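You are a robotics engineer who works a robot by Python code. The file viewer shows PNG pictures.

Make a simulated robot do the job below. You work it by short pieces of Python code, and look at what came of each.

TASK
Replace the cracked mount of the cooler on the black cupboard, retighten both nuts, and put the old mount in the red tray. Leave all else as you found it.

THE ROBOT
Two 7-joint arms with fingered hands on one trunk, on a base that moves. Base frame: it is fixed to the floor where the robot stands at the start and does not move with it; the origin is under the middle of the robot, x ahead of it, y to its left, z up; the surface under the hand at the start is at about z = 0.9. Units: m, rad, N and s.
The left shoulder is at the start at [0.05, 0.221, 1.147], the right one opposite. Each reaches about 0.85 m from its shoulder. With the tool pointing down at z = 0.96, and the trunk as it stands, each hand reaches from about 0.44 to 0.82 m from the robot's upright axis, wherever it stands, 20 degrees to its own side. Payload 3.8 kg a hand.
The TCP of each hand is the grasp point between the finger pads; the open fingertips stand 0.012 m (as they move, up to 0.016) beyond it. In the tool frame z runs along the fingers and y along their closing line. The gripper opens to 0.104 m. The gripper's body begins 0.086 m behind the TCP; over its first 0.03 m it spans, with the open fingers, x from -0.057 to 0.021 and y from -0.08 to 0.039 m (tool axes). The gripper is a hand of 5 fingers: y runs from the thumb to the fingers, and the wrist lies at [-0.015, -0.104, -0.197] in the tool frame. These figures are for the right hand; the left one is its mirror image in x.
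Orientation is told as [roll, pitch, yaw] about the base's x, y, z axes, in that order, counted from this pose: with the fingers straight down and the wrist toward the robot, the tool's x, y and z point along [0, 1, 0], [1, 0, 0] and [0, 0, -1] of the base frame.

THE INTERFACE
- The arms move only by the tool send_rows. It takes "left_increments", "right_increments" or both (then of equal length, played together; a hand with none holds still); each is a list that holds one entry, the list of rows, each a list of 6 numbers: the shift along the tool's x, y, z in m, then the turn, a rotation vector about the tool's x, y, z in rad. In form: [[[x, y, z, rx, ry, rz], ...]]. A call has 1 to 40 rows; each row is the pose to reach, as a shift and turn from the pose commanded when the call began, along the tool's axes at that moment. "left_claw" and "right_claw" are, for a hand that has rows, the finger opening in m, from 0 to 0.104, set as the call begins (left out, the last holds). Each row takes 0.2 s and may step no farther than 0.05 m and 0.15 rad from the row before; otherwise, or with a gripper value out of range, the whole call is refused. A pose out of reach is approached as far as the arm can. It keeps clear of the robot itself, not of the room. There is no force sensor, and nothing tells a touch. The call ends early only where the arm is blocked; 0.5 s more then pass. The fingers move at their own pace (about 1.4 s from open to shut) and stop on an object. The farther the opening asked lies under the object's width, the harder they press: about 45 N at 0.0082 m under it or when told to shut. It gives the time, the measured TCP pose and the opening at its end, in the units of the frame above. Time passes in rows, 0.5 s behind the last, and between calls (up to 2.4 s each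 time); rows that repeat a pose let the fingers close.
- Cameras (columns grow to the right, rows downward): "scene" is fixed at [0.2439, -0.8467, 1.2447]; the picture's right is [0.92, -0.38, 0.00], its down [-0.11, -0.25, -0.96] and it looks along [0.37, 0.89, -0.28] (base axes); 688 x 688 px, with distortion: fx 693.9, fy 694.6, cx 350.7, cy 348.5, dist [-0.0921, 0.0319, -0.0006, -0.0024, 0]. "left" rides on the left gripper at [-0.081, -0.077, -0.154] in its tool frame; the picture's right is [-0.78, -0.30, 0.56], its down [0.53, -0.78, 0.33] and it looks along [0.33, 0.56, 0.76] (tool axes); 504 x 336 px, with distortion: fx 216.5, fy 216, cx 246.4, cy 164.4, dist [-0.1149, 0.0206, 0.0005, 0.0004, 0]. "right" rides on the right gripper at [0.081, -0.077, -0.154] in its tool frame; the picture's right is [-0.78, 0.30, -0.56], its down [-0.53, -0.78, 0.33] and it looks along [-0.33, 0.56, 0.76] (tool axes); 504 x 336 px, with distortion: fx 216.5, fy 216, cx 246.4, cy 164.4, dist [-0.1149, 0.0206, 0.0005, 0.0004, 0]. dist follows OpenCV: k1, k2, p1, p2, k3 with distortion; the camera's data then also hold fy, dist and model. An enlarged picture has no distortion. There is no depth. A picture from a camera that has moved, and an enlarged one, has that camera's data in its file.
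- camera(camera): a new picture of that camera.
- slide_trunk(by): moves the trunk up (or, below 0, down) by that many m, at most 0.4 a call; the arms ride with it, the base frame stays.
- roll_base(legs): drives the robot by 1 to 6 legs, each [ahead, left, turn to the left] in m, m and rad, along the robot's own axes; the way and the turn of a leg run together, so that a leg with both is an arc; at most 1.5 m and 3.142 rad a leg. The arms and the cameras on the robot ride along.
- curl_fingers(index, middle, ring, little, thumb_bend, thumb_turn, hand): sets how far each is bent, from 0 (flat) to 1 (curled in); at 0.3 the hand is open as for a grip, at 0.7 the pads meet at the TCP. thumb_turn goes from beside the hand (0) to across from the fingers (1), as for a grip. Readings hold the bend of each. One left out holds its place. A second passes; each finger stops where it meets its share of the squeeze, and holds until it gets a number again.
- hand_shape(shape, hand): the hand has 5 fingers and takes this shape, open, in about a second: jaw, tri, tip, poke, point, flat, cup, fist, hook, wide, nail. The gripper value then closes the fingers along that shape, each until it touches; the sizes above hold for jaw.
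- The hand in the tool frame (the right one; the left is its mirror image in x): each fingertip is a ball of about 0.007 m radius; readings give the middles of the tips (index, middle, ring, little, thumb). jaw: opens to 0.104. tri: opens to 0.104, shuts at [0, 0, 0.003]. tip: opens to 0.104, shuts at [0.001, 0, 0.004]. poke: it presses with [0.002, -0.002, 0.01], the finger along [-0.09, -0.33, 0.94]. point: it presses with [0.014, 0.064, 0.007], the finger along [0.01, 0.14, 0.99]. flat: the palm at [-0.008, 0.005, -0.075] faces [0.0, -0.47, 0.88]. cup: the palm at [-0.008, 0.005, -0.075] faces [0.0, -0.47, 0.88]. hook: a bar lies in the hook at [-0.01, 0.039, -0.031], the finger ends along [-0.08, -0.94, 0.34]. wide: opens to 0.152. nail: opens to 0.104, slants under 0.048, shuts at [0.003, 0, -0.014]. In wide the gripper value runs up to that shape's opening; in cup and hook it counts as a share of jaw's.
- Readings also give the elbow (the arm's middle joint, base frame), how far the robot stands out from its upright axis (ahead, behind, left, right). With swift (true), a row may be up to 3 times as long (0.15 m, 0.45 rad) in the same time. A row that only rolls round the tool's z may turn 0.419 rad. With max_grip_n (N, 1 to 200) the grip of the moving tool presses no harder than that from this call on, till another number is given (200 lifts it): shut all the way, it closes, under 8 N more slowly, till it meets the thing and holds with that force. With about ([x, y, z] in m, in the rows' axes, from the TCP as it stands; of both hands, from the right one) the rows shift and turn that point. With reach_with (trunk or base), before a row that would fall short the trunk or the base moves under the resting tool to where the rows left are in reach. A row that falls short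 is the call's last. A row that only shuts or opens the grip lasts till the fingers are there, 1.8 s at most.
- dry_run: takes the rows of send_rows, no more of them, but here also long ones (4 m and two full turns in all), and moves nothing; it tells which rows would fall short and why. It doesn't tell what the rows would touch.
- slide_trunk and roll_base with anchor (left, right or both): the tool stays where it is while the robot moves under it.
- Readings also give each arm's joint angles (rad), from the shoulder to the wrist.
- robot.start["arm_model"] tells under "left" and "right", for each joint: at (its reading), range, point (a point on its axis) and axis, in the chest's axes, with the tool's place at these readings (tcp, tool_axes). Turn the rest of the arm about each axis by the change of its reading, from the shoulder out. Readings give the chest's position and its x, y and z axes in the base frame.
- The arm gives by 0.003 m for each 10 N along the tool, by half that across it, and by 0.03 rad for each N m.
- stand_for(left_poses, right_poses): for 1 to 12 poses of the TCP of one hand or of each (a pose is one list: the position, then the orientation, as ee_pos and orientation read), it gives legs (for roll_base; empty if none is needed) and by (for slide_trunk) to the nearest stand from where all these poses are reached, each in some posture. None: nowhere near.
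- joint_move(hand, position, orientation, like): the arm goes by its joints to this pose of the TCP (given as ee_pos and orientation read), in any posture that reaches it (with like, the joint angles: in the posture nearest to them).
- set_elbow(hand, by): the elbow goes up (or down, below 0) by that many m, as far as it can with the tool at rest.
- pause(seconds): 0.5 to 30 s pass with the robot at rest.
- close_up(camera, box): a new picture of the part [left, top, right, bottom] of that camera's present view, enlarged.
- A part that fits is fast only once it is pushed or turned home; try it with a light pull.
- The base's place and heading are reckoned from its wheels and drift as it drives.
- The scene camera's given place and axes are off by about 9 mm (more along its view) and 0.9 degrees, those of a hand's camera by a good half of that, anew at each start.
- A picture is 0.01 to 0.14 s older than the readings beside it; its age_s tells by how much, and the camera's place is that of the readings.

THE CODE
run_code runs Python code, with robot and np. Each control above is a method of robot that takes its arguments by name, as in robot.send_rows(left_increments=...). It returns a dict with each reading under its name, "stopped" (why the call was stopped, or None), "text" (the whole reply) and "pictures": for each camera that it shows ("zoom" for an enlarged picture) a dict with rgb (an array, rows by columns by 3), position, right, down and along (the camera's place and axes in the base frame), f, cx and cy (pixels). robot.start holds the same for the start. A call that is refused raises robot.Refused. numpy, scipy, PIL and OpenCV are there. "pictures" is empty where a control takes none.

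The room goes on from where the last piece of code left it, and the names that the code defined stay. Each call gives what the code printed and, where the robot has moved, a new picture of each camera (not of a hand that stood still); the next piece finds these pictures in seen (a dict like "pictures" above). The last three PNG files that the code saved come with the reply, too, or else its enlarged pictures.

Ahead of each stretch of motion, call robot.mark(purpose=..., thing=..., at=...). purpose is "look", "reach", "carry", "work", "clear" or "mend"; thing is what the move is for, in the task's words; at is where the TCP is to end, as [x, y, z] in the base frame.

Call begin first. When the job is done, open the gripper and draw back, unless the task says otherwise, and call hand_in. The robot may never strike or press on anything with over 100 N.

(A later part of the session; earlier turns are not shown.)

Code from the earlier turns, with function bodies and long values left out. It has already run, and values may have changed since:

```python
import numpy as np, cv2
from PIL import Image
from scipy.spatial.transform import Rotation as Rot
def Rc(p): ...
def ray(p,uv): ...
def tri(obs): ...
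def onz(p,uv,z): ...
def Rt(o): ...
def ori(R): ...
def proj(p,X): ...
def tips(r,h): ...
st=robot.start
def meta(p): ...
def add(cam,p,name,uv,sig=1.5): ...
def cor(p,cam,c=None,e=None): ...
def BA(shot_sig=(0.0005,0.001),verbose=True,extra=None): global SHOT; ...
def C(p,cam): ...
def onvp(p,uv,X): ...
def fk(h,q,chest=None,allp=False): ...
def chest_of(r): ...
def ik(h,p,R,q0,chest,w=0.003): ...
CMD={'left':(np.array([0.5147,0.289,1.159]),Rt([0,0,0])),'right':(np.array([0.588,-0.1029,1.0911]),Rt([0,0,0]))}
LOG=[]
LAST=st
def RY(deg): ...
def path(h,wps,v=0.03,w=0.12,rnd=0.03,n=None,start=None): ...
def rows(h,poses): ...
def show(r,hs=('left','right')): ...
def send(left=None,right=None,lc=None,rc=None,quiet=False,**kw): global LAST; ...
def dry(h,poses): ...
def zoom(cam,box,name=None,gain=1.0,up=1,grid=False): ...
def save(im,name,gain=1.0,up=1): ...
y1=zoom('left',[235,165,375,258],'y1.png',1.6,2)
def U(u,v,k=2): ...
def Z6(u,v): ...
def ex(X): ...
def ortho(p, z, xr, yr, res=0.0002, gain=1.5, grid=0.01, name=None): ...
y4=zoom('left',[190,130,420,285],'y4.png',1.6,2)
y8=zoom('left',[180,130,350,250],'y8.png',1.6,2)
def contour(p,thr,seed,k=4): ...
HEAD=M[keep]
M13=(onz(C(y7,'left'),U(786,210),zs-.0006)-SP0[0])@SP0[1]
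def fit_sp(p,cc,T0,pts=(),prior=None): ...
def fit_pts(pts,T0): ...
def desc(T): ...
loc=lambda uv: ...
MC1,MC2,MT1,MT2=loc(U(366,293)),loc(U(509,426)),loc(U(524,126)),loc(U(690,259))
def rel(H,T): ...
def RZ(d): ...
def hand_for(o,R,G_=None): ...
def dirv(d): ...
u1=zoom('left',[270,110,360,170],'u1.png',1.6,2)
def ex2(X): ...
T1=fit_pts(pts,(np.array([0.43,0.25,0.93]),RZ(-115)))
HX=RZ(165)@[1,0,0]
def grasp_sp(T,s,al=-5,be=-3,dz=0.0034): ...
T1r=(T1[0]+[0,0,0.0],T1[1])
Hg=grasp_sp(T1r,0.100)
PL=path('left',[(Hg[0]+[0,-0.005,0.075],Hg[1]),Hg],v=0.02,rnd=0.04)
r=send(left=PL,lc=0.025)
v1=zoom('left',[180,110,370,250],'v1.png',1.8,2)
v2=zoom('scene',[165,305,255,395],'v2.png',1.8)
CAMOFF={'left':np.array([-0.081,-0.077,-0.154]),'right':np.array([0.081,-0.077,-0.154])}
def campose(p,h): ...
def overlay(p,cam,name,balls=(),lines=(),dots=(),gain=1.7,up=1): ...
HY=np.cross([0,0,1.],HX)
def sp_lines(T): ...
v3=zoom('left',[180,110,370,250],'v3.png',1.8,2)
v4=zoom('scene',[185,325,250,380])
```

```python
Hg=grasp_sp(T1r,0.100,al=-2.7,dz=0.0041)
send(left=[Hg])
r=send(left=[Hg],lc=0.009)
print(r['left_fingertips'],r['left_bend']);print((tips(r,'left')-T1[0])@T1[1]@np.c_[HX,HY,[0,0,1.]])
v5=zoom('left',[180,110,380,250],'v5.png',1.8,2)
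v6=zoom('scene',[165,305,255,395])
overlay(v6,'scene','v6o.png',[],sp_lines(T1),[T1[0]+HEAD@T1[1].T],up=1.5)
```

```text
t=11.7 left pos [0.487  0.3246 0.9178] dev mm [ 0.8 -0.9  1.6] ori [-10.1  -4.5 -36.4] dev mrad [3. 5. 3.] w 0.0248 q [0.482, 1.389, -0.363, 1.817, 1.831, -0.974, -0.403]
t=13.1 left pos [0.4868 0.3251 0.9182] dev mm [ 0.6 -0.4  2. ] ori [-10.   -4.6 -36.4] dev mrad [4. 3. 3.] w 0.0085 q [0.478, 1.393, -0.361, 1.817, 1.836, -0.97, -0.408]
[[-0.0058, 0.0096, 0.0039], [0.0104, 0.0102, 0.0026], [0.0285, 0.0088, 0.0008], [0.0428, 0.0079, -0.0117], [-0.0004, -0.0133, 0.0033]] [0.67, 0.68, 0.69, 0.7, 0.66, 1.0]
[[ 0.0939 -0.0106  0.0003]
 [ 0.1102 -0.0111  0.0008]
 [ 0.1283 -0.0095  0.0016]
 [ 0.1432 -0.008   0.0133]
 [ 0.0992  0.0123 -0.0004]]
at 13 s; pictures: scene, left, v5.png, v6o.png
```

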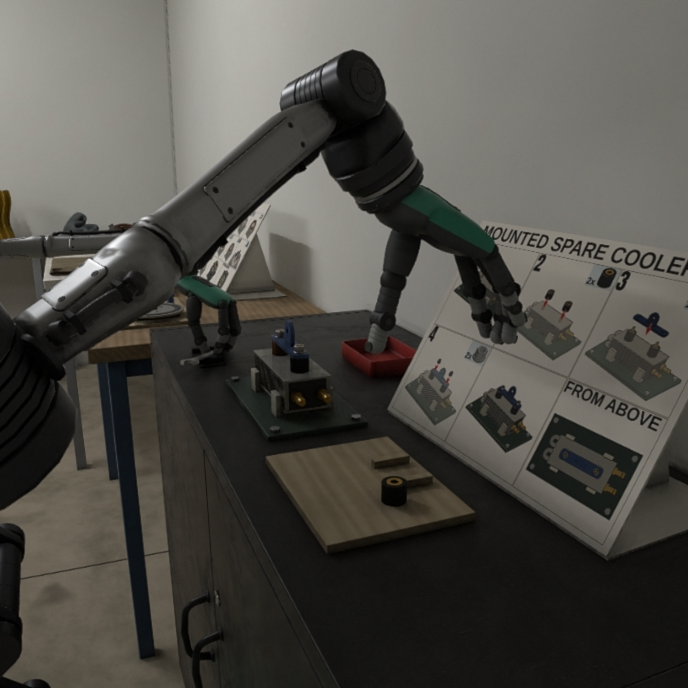

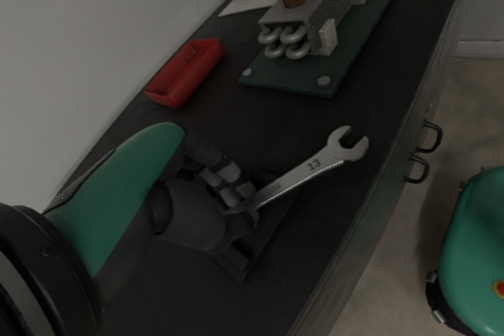

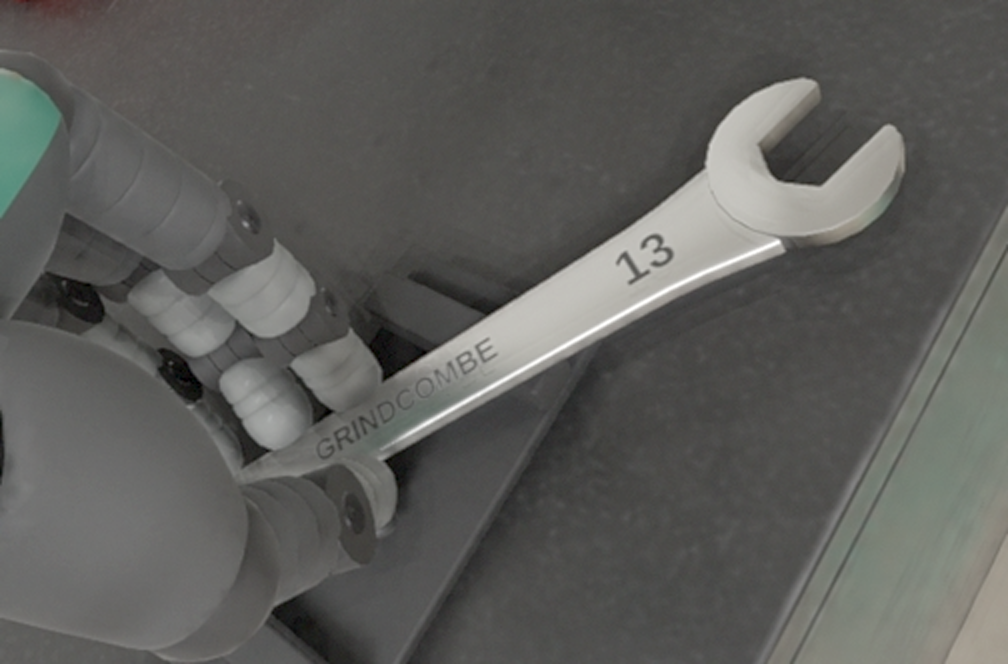

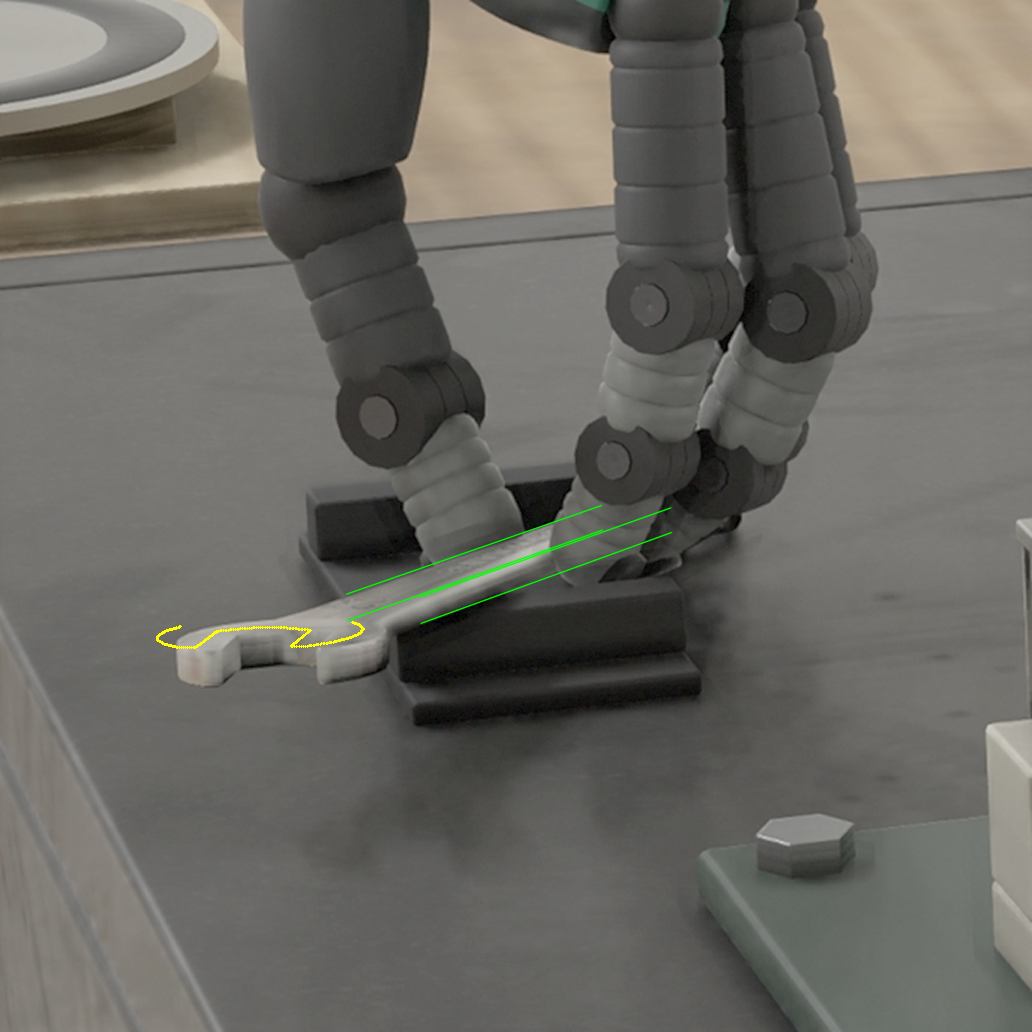

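```python
E=np.c_[HX,HY,[0,0,1.]]
ideal=T1[0]+np.array([[0.0939,-0.0106,-0.0026],[0.0992,0.0123,-0.0026]])@(T1[1]@E).T
v7=zoom('scene',[195,335,240,370])
overlay(v7,'scene','v7o.png',ideal,[],[tips(LAST,'left')[[0,4]]],gain=2.0,up=1.5)
print(proj(C(v7,'scene'),ideal)*1.5,proj(C(v7,'scene'),tips(LAST,'left')[[0,4]])*1.5,v7['f']*1.5/1.24/1000)
```

```text
[[512.1867 537.2612]
 [272.5523 517.4373]] [[510.7441 501.1464]
 [270.9979 489.9339]] 12.633991935483873
at 13 s; pictures: v7o.png
```

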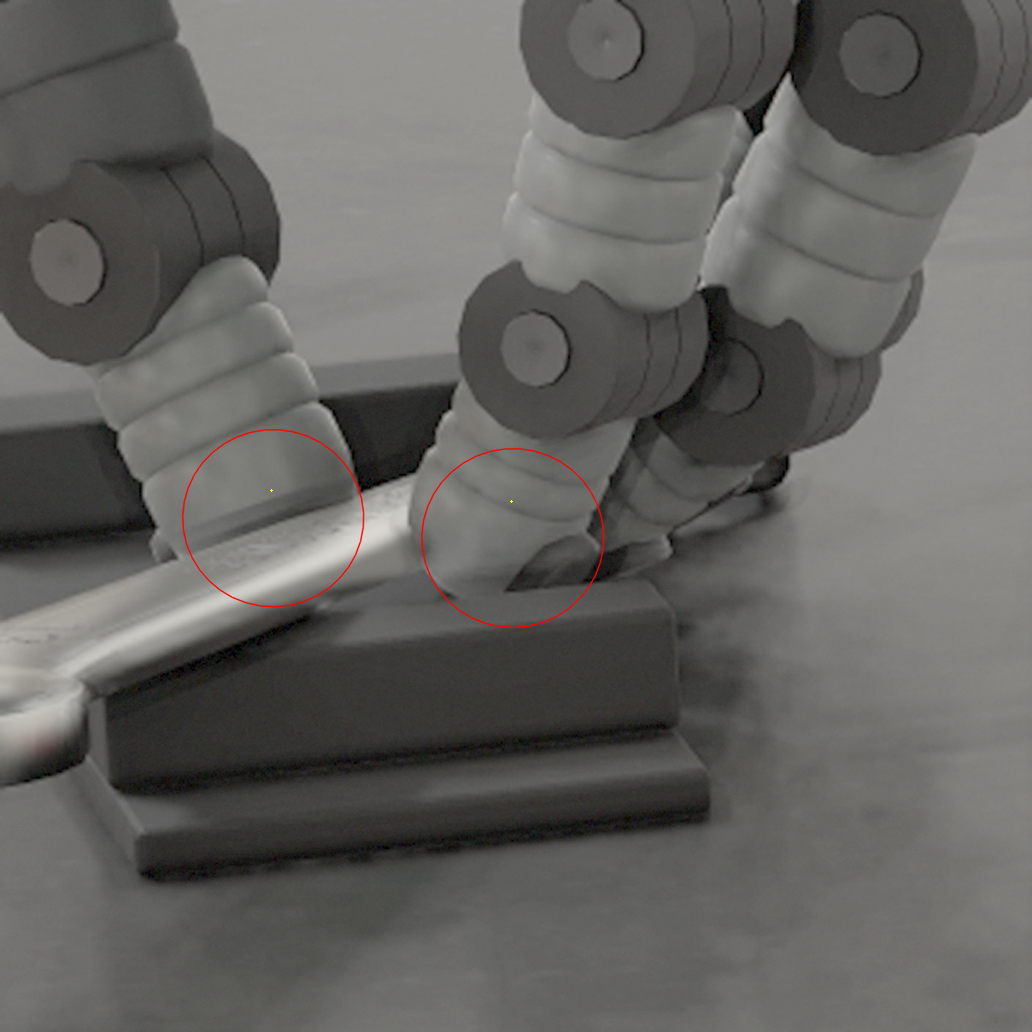

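```python
Hg=grasp_sp(T1r,0.100,al=-2.7,dz=0.0020)
send(left=[CMD['left'],Hg],lc=0.016)
r=send(left=[Hg],lc=0.0085)
print(r['left_fingertips'],r['left_bend']);print((tips(r,'left')-T1[0])@T1[1]@E)
robot.mark(purpose='carry',thing='spanner',at=(Hg[0]+[0,0,0.02]).tolist())
r=send(left=path('left',[(Hg[0]+[0,0,0.02],Hg[1])],v=0.008))
print(r['left_fingertips'],r['left_bend'])
v8=zoom('left',[180,110,380,250],'v8.png',1.8,2)
v9=zoom('scene',[165,305,255,395],'v9.png',1.8,1.5)
```

```text
t=14.6 left pos [0.4861 0.3253 0.9168] dev mm [0.  0.1 2.7] ori [ -9.9  -4.5 -36.3] dev mrad [6. 2. 6.] w 0.016 q [0.478, 1.389, -0.363, 1.815, 1.831, -0.969, -0.407]
t=15.6 left pos [0.4852 0.3268 0.9176] dev mm [-0.9  1.6  3.5] ori [ -9.9  -4.5 -36.2] dev mrad [6. 3. 8.] w 0.0072 q [0.48, 1.391, -0.361, 1.817, 1.831, -0.972, -0.405]
[[-0.0059, 0.0122, 0.0041], [0.011, 0.011, 0.0035], [0.0279, 0.0118, -0.0002], [0.0426, 0.0137, -0.0118], [-0.0002, -0.0153, 0.0037]] [0.66, 0.67, 0.67, 0.66, 0.67, 1.0]
[[ 0.0943 -0.0109 -0.0003]
 [ 0.1112 -0.0095 -0.0006]
 [ 0.1283 -0.01    0.0023]
 [ 0.1436 -0.0113  0.0132]
 [ 0.0997  0.0167 -0.0013]]
t=17.0 left pos [0.4856 0.3264 0.9337] dev mm [-0.5  1.2 -0.4] ori [-10.   -5.  -36.8] dev mrad [-1. -3. -3.] w 0.0069 q [0.496, 1.405, -0.342, 1.822, 1.854, -0.998, -0.403]
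[[-0.0055, 0.0107, 0.0037], [0.011, 0.011, 0.0035], [0.0285, 0.012, 0.0009], [0.0426, 0.0137, -0.0118], [-0.0004, -0.0127, 0.0031]] [0.66, 0.67, 0.66, 0.66, 0.68, 1.0]
at 17 s; pictures: scene, left, v8.png, v9.png
```

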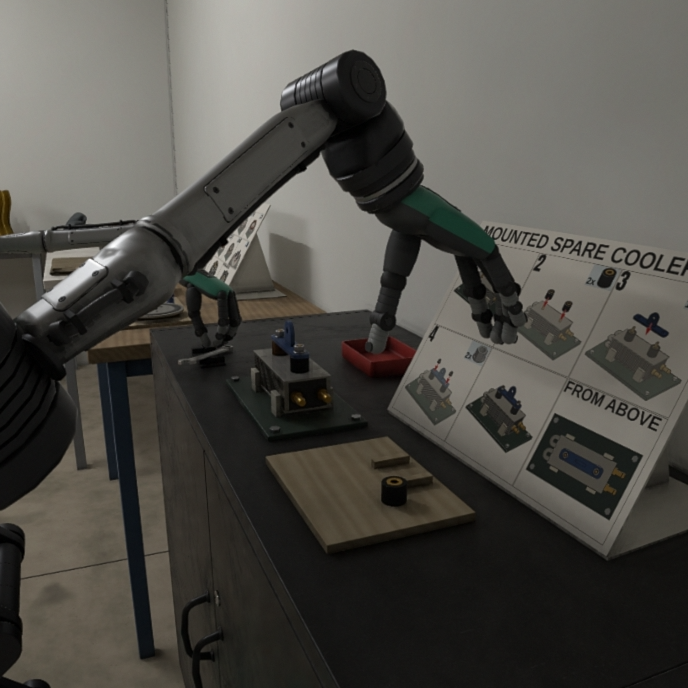

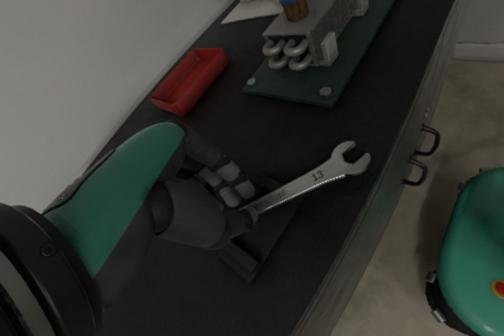

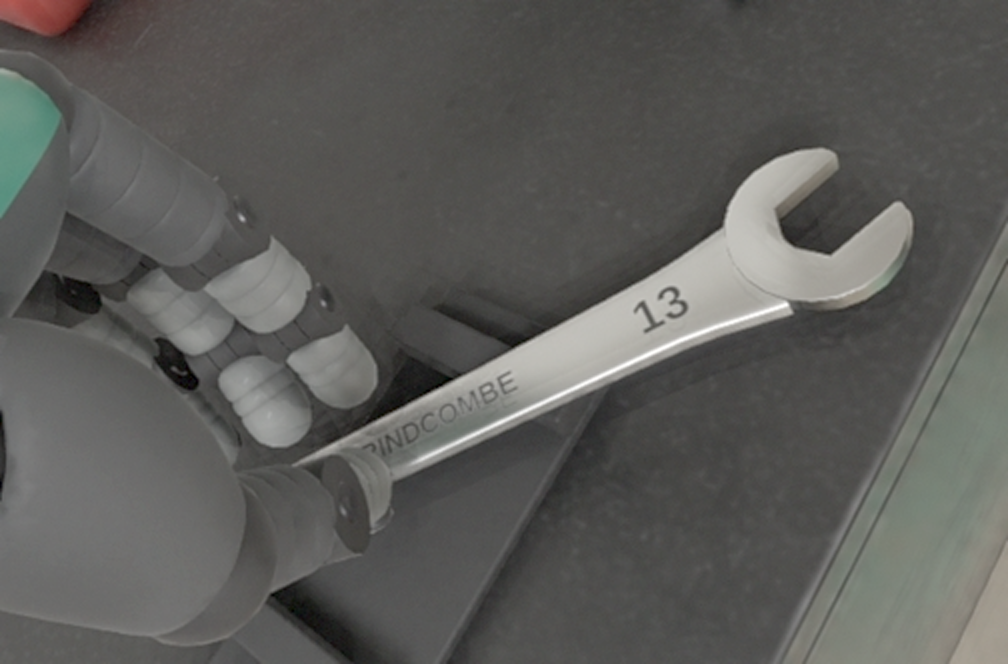

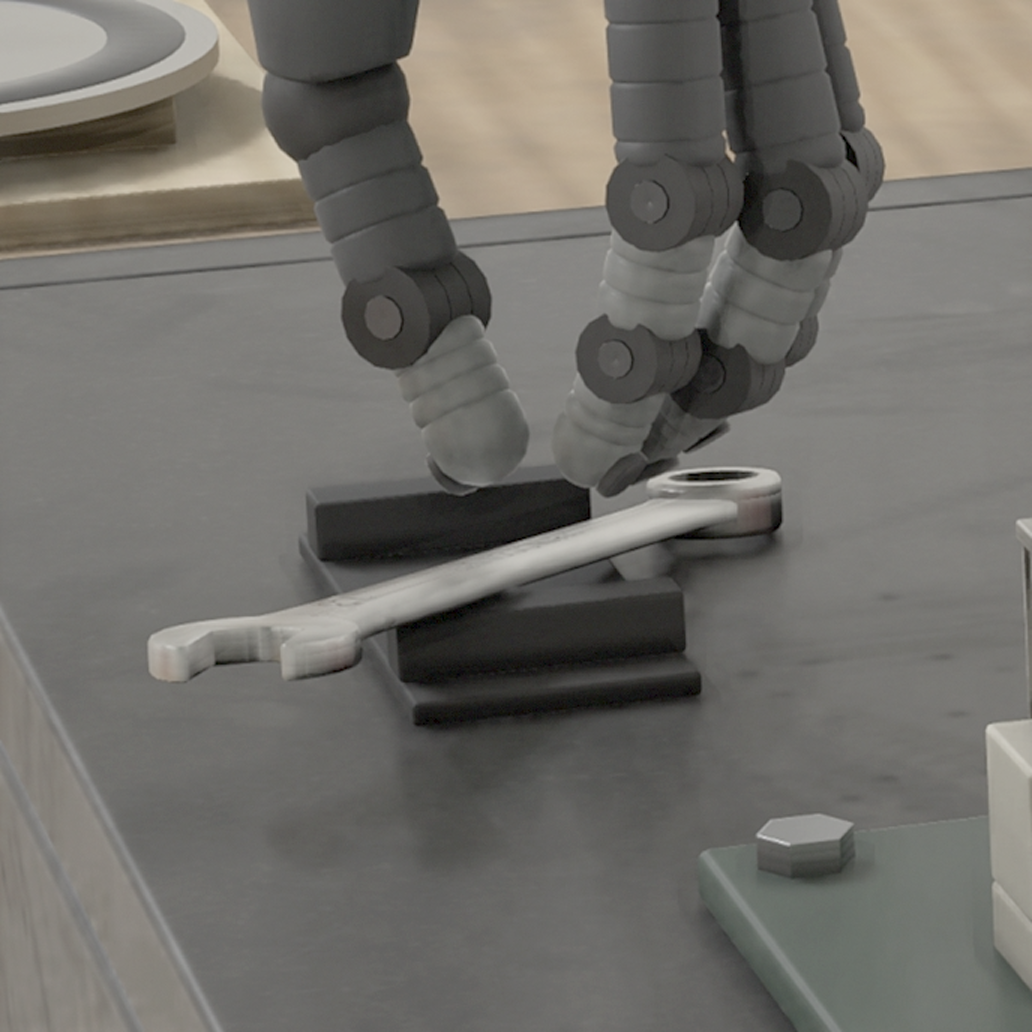

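```python
w1=zoom('left',[318,132,381,184],'w1.png',1.8,2)
cw=C(w1,'left');c8=C(v8,'left');c9=C(v9,'scene')
pts=[(c8,MC1,U(777,218),1.5),(c8,MC2,U(832,254),1.5),(c8,M13,U(662,309),1.5),(c9,MT1,U(283,644,1.5),1),(c9,MC2,U(215,632,1.5),1),(c9,np.array([-0.1466,0.0392,0.001]),U(715,476,1.5),1)]
T2=fit_pts(pts,T1);print(desc(T2),[np.round(proj(p,T2[0]+T2[1]@m)[0]-u,1) for p,m,u,s in pts])
overlay(v9,'scene','v9o.png',tips(LAST,'left')[[0,4]],sp_lines(T2),[T2[0]+HEAD@T2[1].T],up=1.5)
overlay(v8,'left','v8o.png',tips(LAST,'left')[[0,4]],sp_lines(T2),[T2[0]+HEAD@T2[1].T],up=2)
for s in (0.094,0.1,0.11): print(T2[0]+T2[1]@(s*HX+[0,0,-0.0026]))
```

```text
centre [0.4255 0.249  0.9262] roll 2.4 pitch -7.7 mouth -114.3 [array([-1.5, -4.1]), array([-0.5,  1.4]), array([-0.2,  1.2]), array([0.6, 0.3]), array([-1.4,  0. ]), array([0.1, 0. ])]
[0.4847 0.3208 0.9125]
[0.4885 0.3254 0.9118]
[0.4948 0.3331 0.9106]
at 17 s; pictures: w1.png, v9o.png, v8o.png
```

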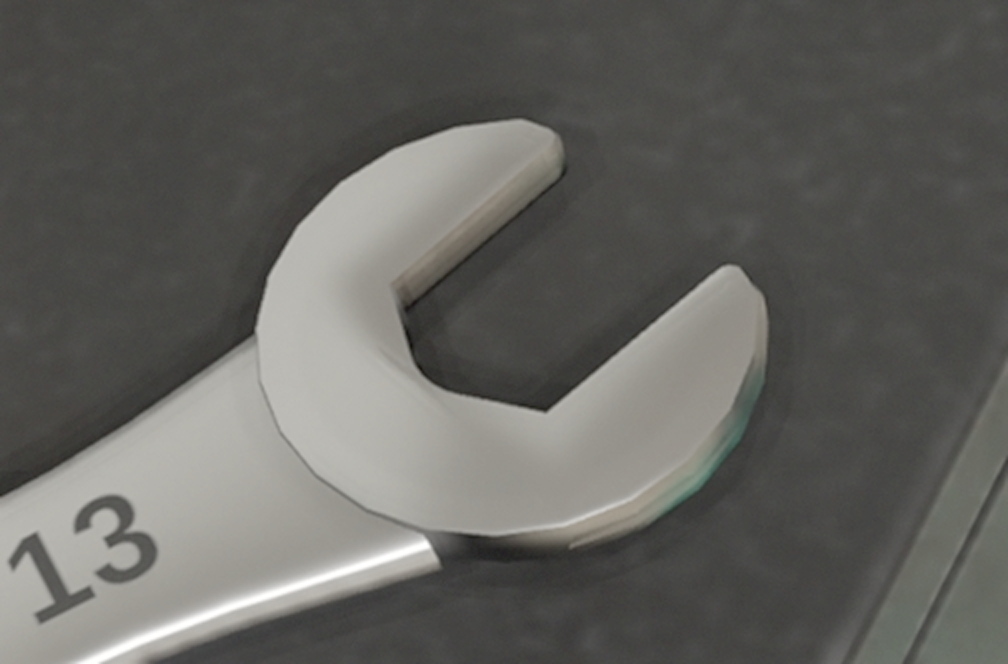

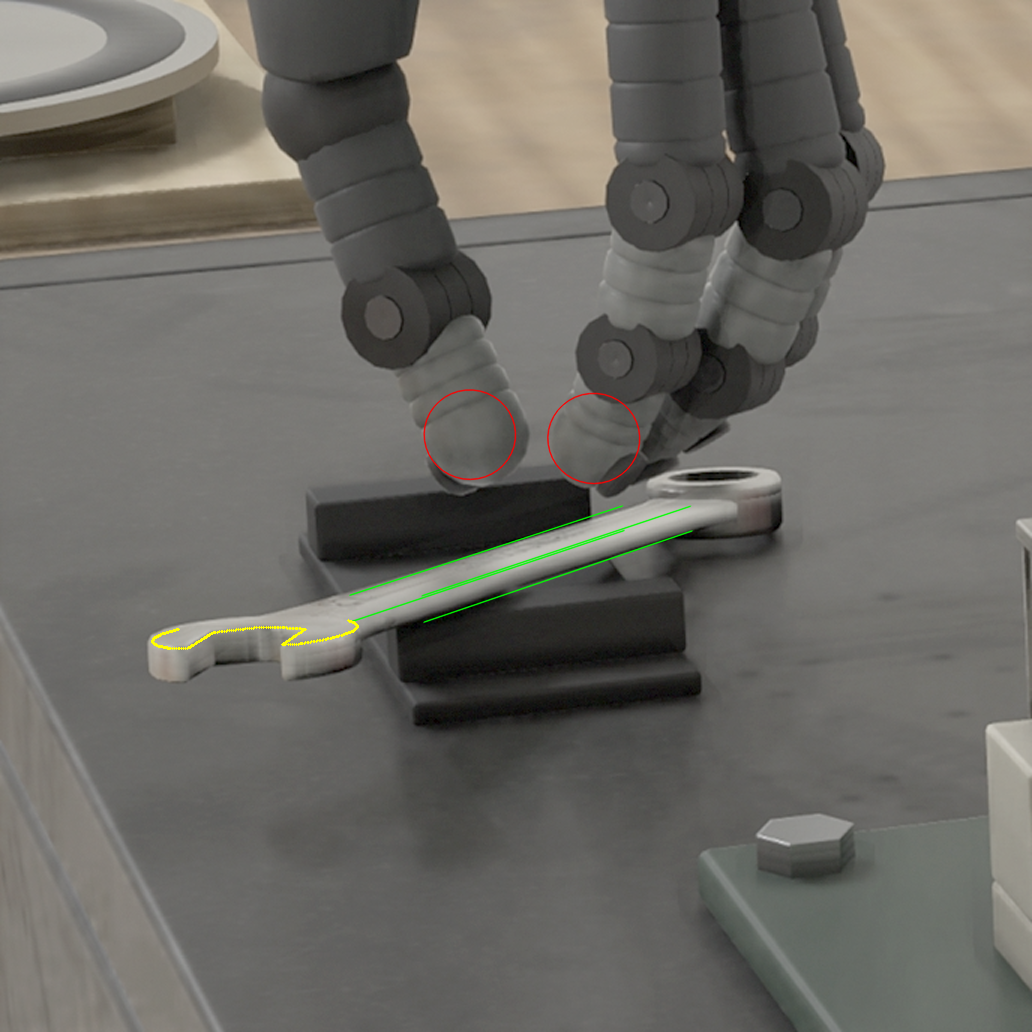

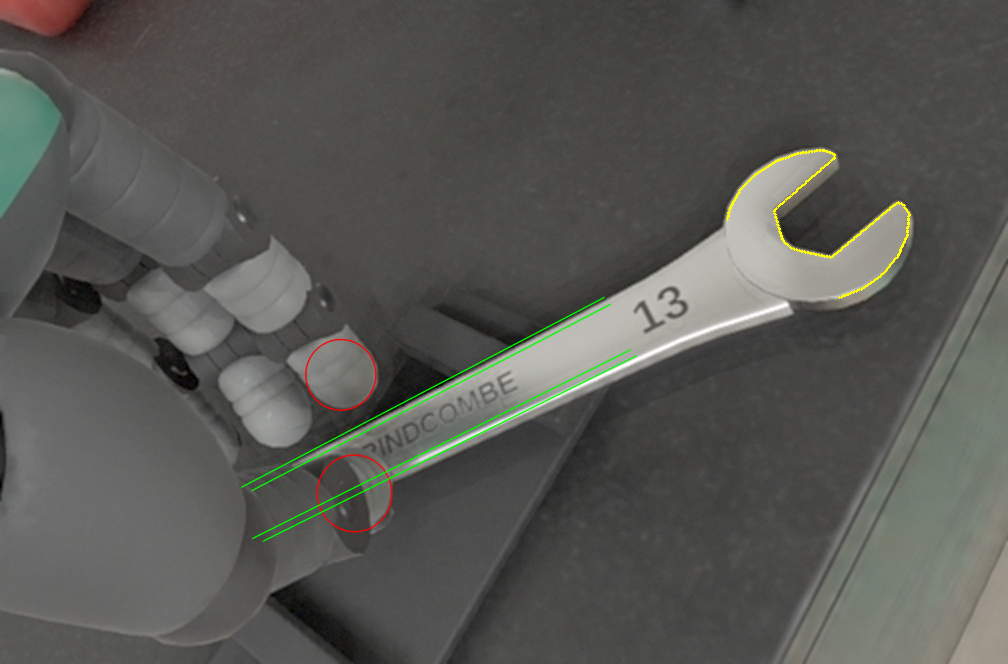

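```python
Q=RZ(-2.0)@Hg[1]
pg=T2[0]+T2[1]@(0.097*HX+0.0016*HY);pg[2]=0.9184
Hg=(pg,Q);print(pg)
robot.mark(purpose='mend',thing='spanner',at=pg.tolist())
send(left=[(pg+[0,0,0.015],Q),(pg+[0,0,0.008],Q),(pg+[0,0,0.003],Q),Hg],lc=0.019)
r=send(left=[Hg],lc=0.008)
print(r['left_fingertips'],r['left_bend']);print((tips(r,'left')-T2[0])@T2[1]@E)
w2=zoom('scene',[165,305,255,395],'w2.png',1.8,1.5)
w3=zoom('left',[180,110,380,250],'w3.png',1.8,2)
```

```text
[0.4854 0.3245 0.9184]
t=18.3 left pos [0.4855 0.3269 0.9175] dev mm [ 0.1  2.4 -0.9] ori [ -9.8  -5.  -38.5] dev mrad [ 2. -5.  2.] w 0.0155 q [0.497, 1.388, -0.379, 1.801, 1.862, -0.986, -0.463]
t=19.5 left pos [0.4841 0.3268 0.9221] dev mm [-1.3  2.3  3.7] ori [ -9.7  -5.1 -38.5] dev mrad [ 2. -7.  2.] w 0.0081 q [0.501, 1.389, -0.375, 1.803, 1.866, -0.988, -0.463]
[[-0.0054, 0.0086, 0.0028], [0.011, 0.0109, 0.002], [0.0276, 0.0091, 0.0], [0.0429, 0.0095, -0.0118], [-0.0013, -0.0042, 0.0011]] [0.7, 0.69, 0.69, 0.69, 0.69, 1.0]
[[ 0.0916 -0.0052  0.0053]
 [ 0.108  -0.0074  0.0053]
 [ 0.1247 -0.0055  0.0065]
 [ 0.1405 -0.0057  0.0175]
 [ 0.0957  0.0076  0.0066]]
at 19 s; pictures: scene, left, w2.png, w3.png
```

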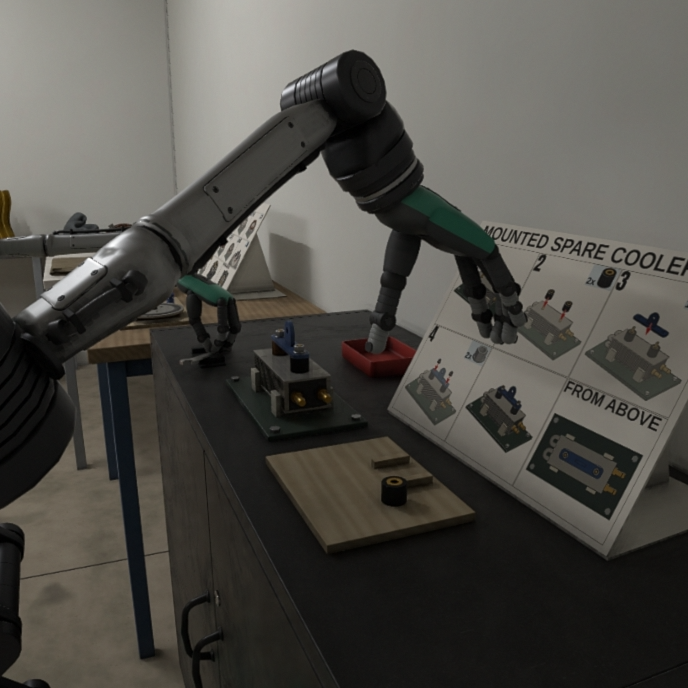

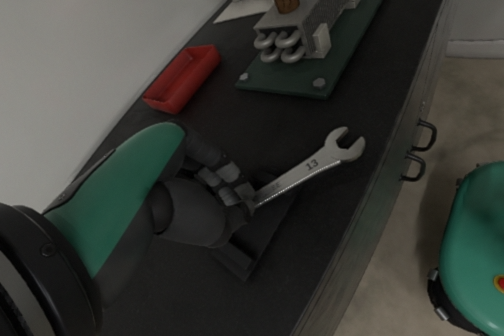

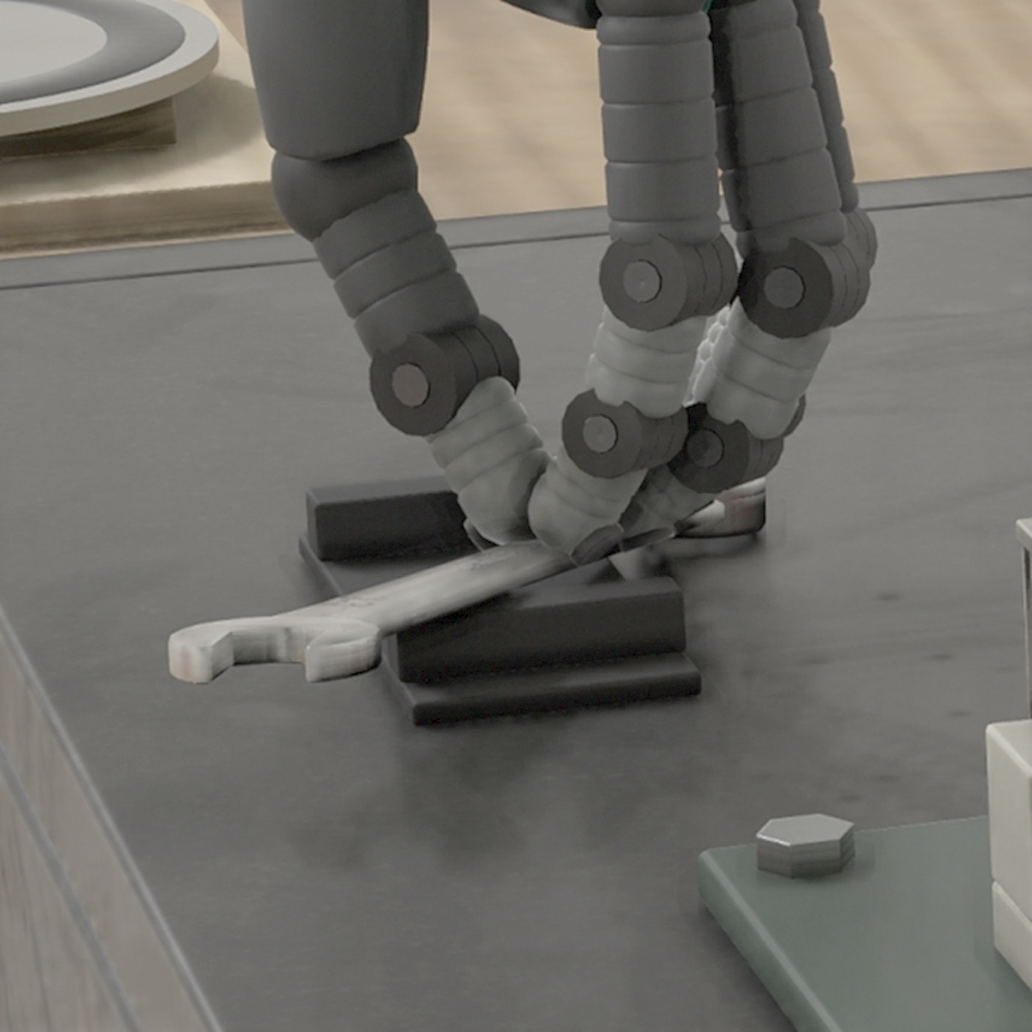

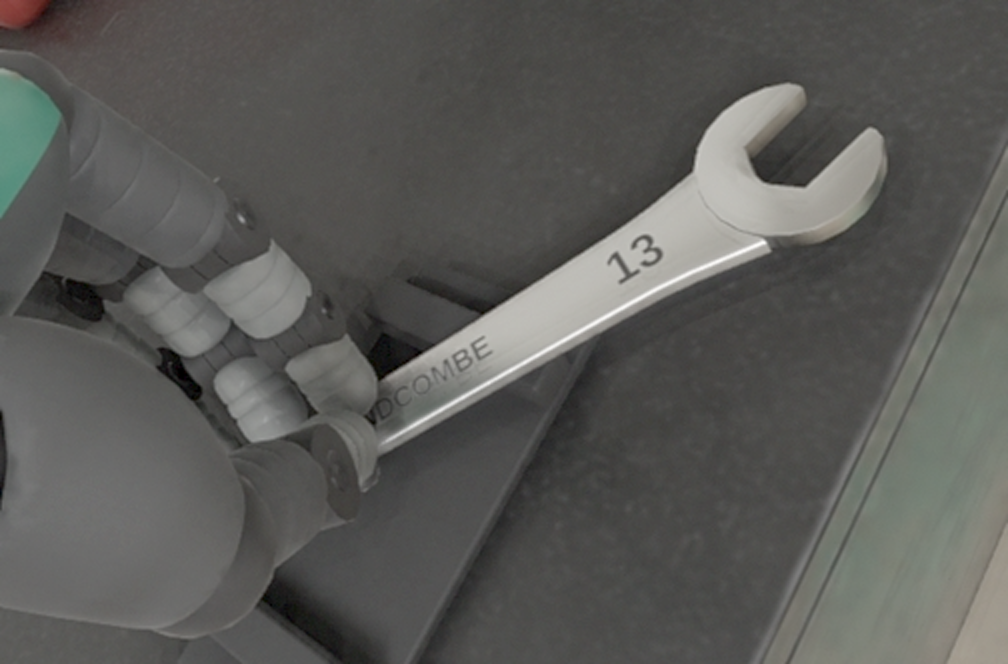

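```python
def grasp_sp(T,s,al=-2,be=0,dz=0.001,lat=0.0018):
    e1=T[1]@HX;n=T[1][:,2]
    Q=np.c_[e1,np.cross(-n,e1),-n]@Rot.from_euler('xy',[al,be],degrees=True).as_matrix()
    return T[0]+s*e1+lat*(T[1]@HY)+n*(-0.0026+dz),Q
Hn=grasp_sp(T2,0.027);p0,Q0=CMD['left']
robot.mark(purpose='mend',thing='spanner',at=Hn[0].tolist())
send(left=[(p0+[0,0,0.008],Q0),(p0+[0,0,0.018],Q0)])
r=send(left=path('left',[(p0+[-0.01,-0.012,0.032],Q0),(Hn[0]+[0,0,0.028],Hn[1])],v=0.02),lc=0.032)
w4=zoom('scene',[165,305,255,395],'w4.png',1.8,1.5)
w5=zoom('left',[160,150,330,290],'w5.png',1.8,2)
```

```text
t=20.4 left pos [0.4839 0.3255 0.9359] dev mm [-1.5  1.  -0.5] ori [ -9.9  -4.9 -38.6] dev mrad [ 1. -2.  0.] w 0.0074 q [0.529, 1.393, -0.363, 1.808, 1.866, -1.025, -0.436]
t=22.1 left pos [0.4406 0.2716 0.9486] dev mm [-0.5  0.9 -0.7] ori [ -6.9  -6.4 -38.8] dev mrad [-1. -1. -4.] w 0.0316 q [0.426, 1.695, -0.394, 2.124, 1.943, -0.703, -0.305]
at 22 s; pictures: scene, left, w4.png, w5.png
```

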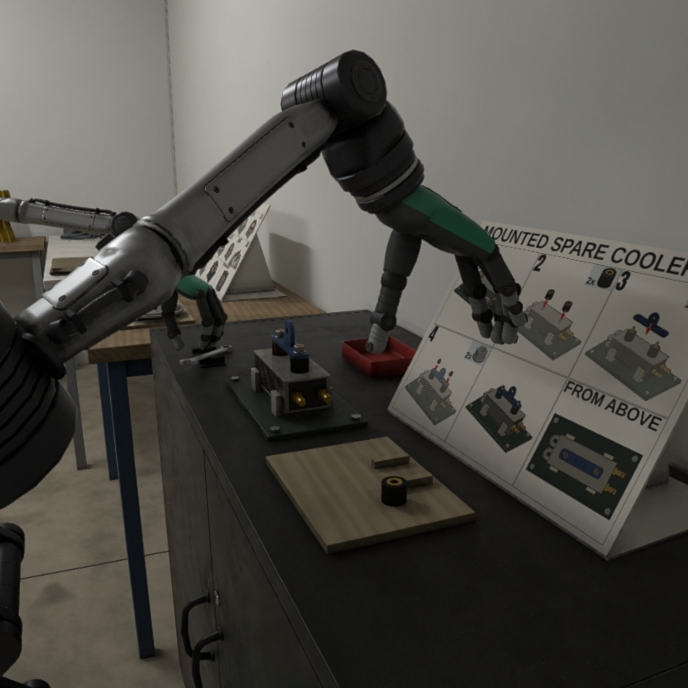

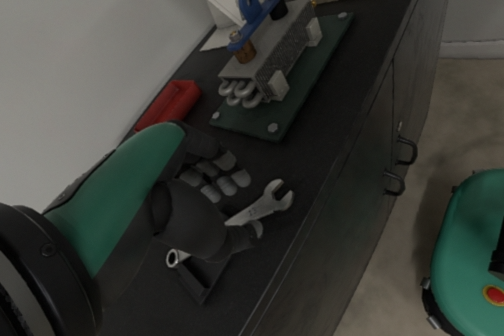

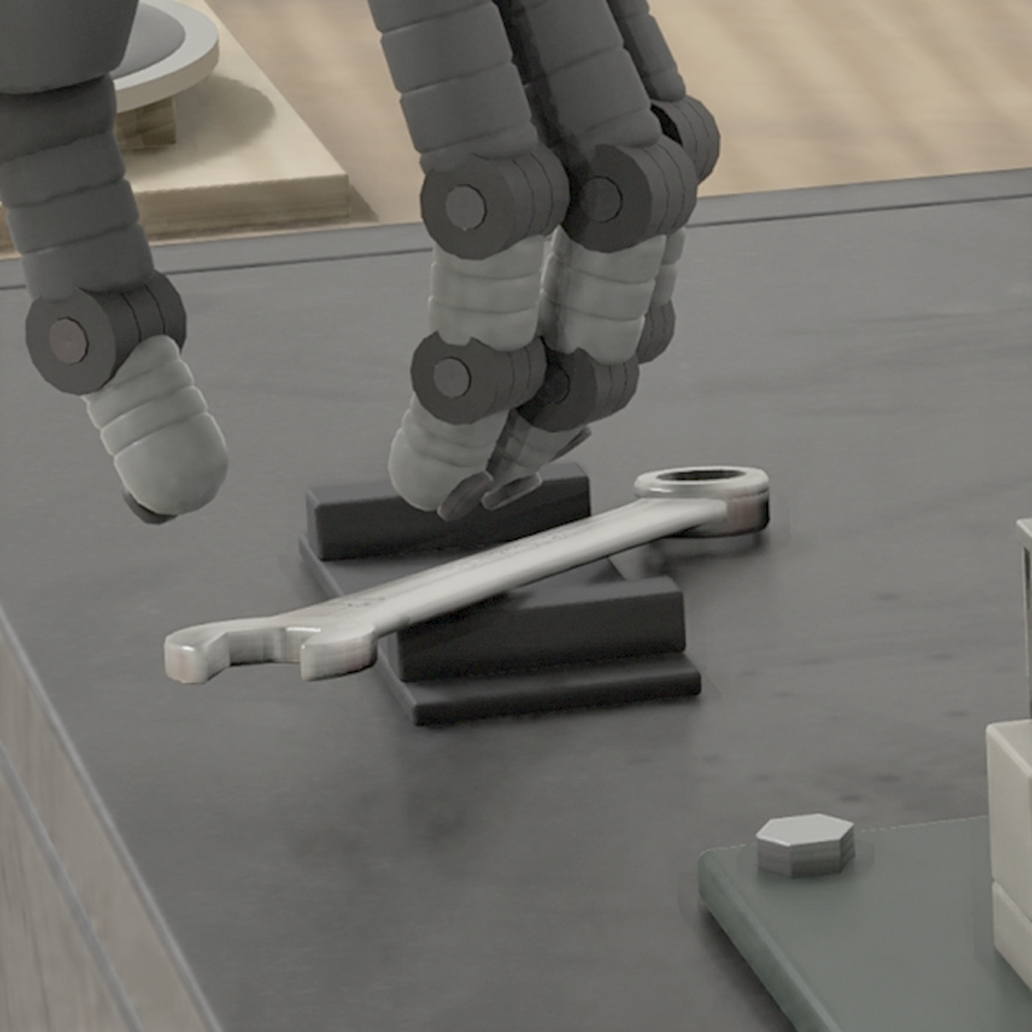

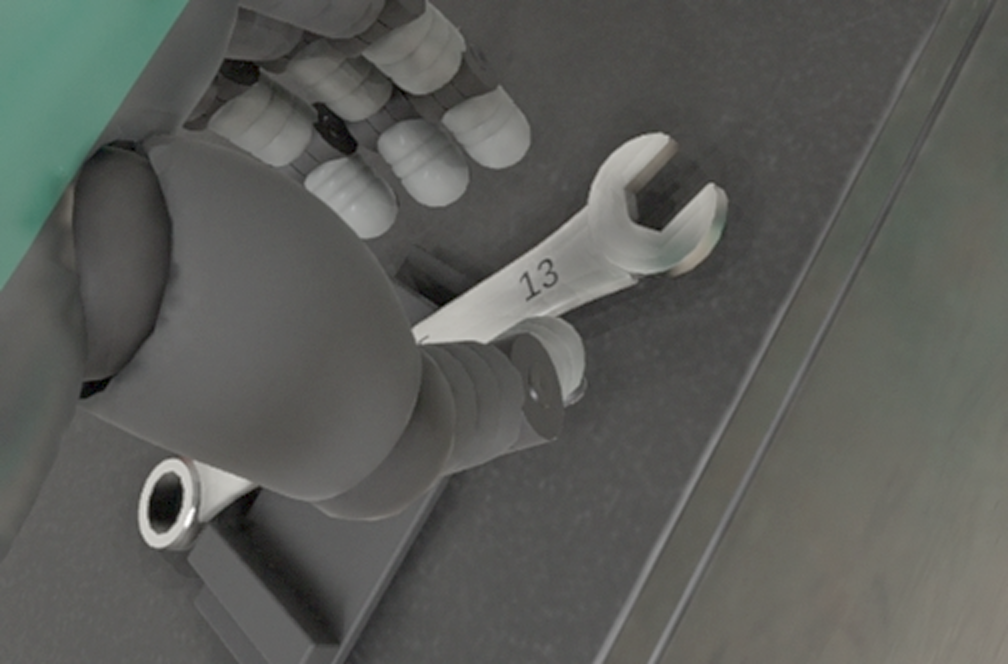

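```python
MR=np.array([-0.1466,0.0392,0.001])
c8=C(w5,'left');c9=C(w4,'scene')
pts=[(c8,MC1,U(624,187),1),(c8,MC2,U(660,230),1),(c8,M13,U(539,279),1),(c8,MR,U(165,502),1),(c9,MT1,U(303,644,1.5),1),(c9,MC2,U(231,632,1.5),1),(c9,MR,U(702,475,1.5),1)]
T3=fit_pts(pts,T2);print(desc(T3),[np.round(proj(p,T3[0]+T3[1]@m)[0]-u,1) for p,m,u,s in pts])
Hn=grasp_sp(T3,0.026,al=-2,be=0,dz=0.0008,lat=0.002);print(Hn[0],np.degrees(ori(Hn[1])))
TIP=np.array([[-0.006,0.0,0.004],[0.011,0.0,0.004],[0.028,0.0,0.0005],[0,0,0.003]])
for w in (0.0215,0.014):
    print(Hn[0]+(TIP+np.array([[0,w,0]]*3+[[0,-w,0]]))@Hn[1].T)
r=send(left=path('left',[Hn],v=0.012),lc=0.028)
print(r['left_fingertips']);print((tips(r,'left')-T3[0])@T3[1]@E)
w6=zoom('scene',[165,315,235,385],'w6.png',1.8,1.5)
```

```text
centre [0.4281 0.2472 0.9268] roll 1.7 pitch -7.6 mouth -112.3 [array([1.7, 1.4]), array([2.4, 1.7]), array([2.7, 1.3]), array([3.1, 0.8]), array([ 2.7, -0.9]), array([ 0.3, -1.4]), array([ 1.2, -1.6])]
[0.4421 0.2686 0.9217] [ -6.8835  -5.5943 -36.6996]
[[0.4557 0.2505 0.9206]
 [0.4659 0.2639 0.9186]
 [0.4762 0.2779 0.92  ]
 [0.425  0.281  0.9167]]
[[0.4497 0.255  0.9199]
 [0.46   0.2684 0.9178]
 [0.4702 0.2823 0.9193]
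 [0.431  0.2765 0.9174]]
t=23.3 left pos [0.441  0.2693 0.9239] dev mm [-1.1  0.7  2.2] ori [ -7.   -5.7 -36.7] dev mrad [-4. -0. -1.] w 0.0275 q [0.375, 1.649, -0.403, 2.129, 1.822, -0.668, -0.223]
[[-0.0058, 0.0218, 0.0035], [0.011, 0.0206, 0.0038], [0.0282, 0.0211, 0.0001], [0.0417, 0.0237, -0.0117], [0.0002, -0.0224, 0.0032]]
[[ 0.0198 -0.0187 -0.0023]
 [ 0.0366 -0.0176 -0.0027]
 [ 0.0538 -0.0179  0.001 ]
 [ 0.0673 -0.0201  0.0128]
 [ 0.0258  0.0254 -0.0036]]
at 23 s; pictures: scene, left, w6.png
```

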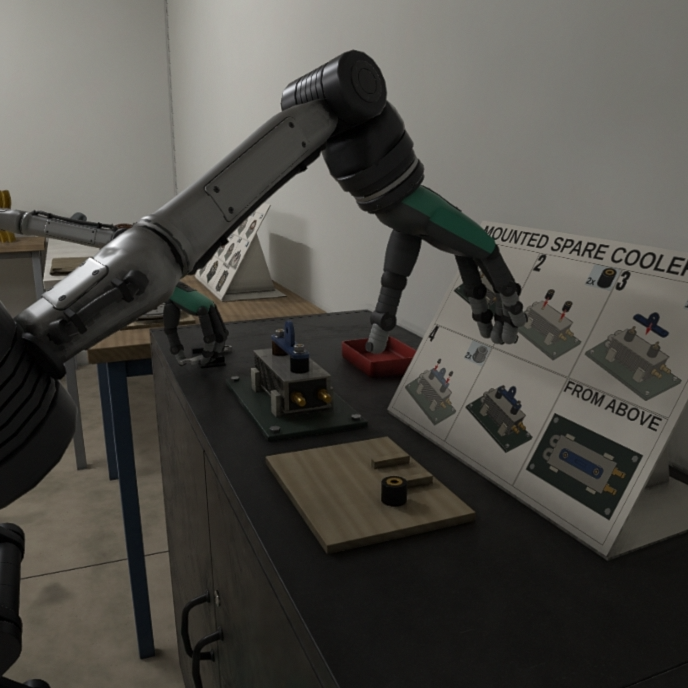

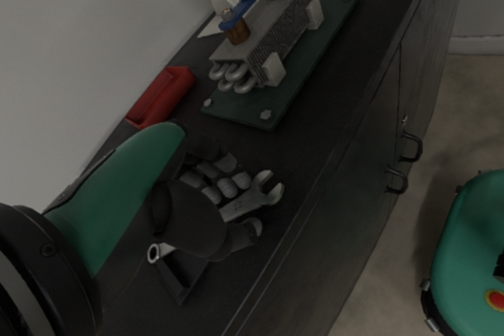

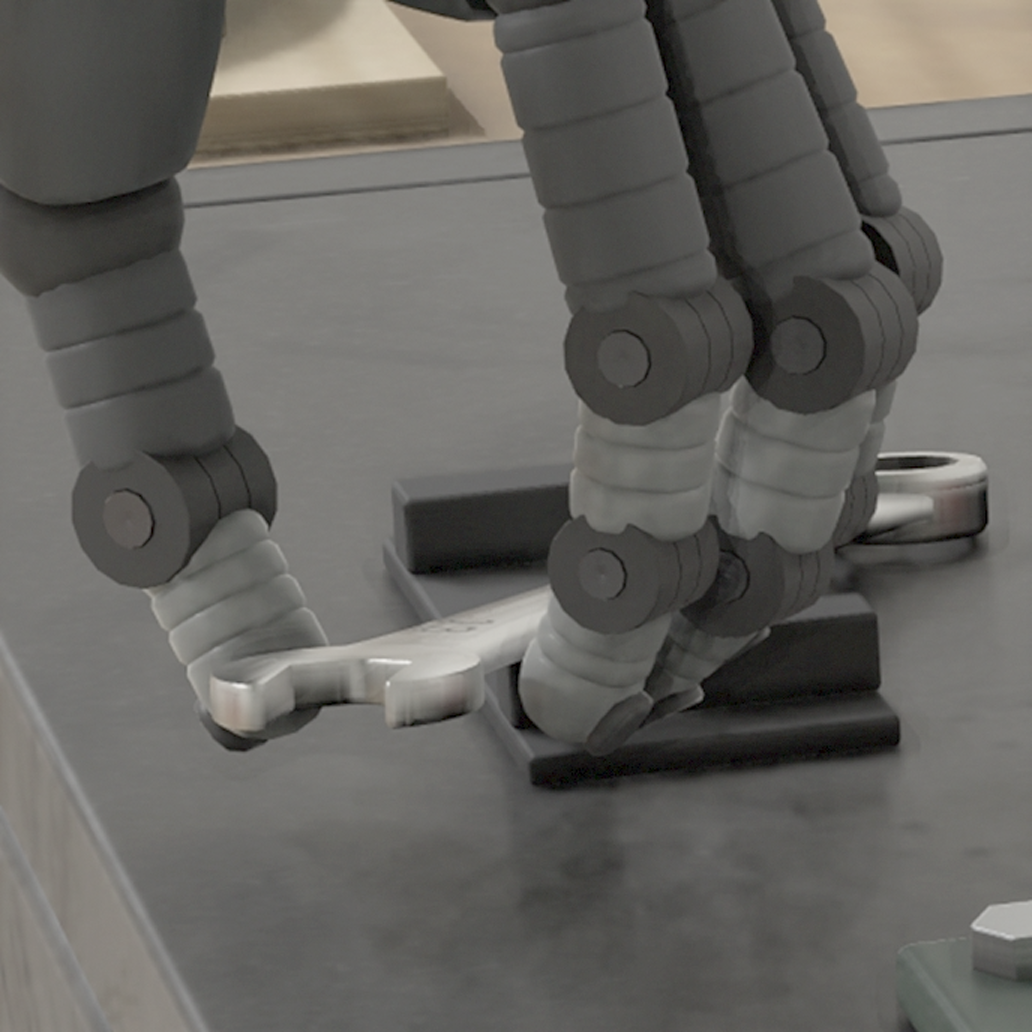

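```python
def est(h='left',r=None):
    r=r or LAST
    pc=campose(robot.camera(camera=h)['pictures'][h],h)[0];pf=fk(h,r[h+'_joint angles'],chest_of(r))[0];pe=np.array(r[h+'_ee_pos'])
    print('dev mm cam',np.round((pc-CMD[h][0])*1e3,1),'fk',np.round((pf-CMD[h][0])*1e3,1),'ee',np.round((pe-CMD[h][0])*1e3,1))
    return (pc+pf+pe)/3
est()
def sp_lines(T,s0=0.02,s1=0.13): return [[T[0]+T[1]@(s*HX+(k*.0062+.0018)*HY+[0,0,z]) for s in(s0,s1)] for k in(-1,1) for z in(-.0006,-.0046)]
overlay(w6,'scene','w6o.png',tips(LAST,'left')[[0,4]],sp_lines(T3),[T3[0]+HEAD@T3[1].T],up=1.5)
w7=zoom('left',[190,140,300,250])
overlay(w7,'left','w7o.png',tips(LAST,'left')[[0,1,4]],sp_lines(T3),[T3[0]+HEAD@T3[1].T],up=2)
```

```text
dev mm cam [-0.2 -0.2  1.5] fk [-1.   0.4  0.4] ee [-1.1  0.7  2.2]
at 23 s; pictures: w6o.png, w7o.png
```

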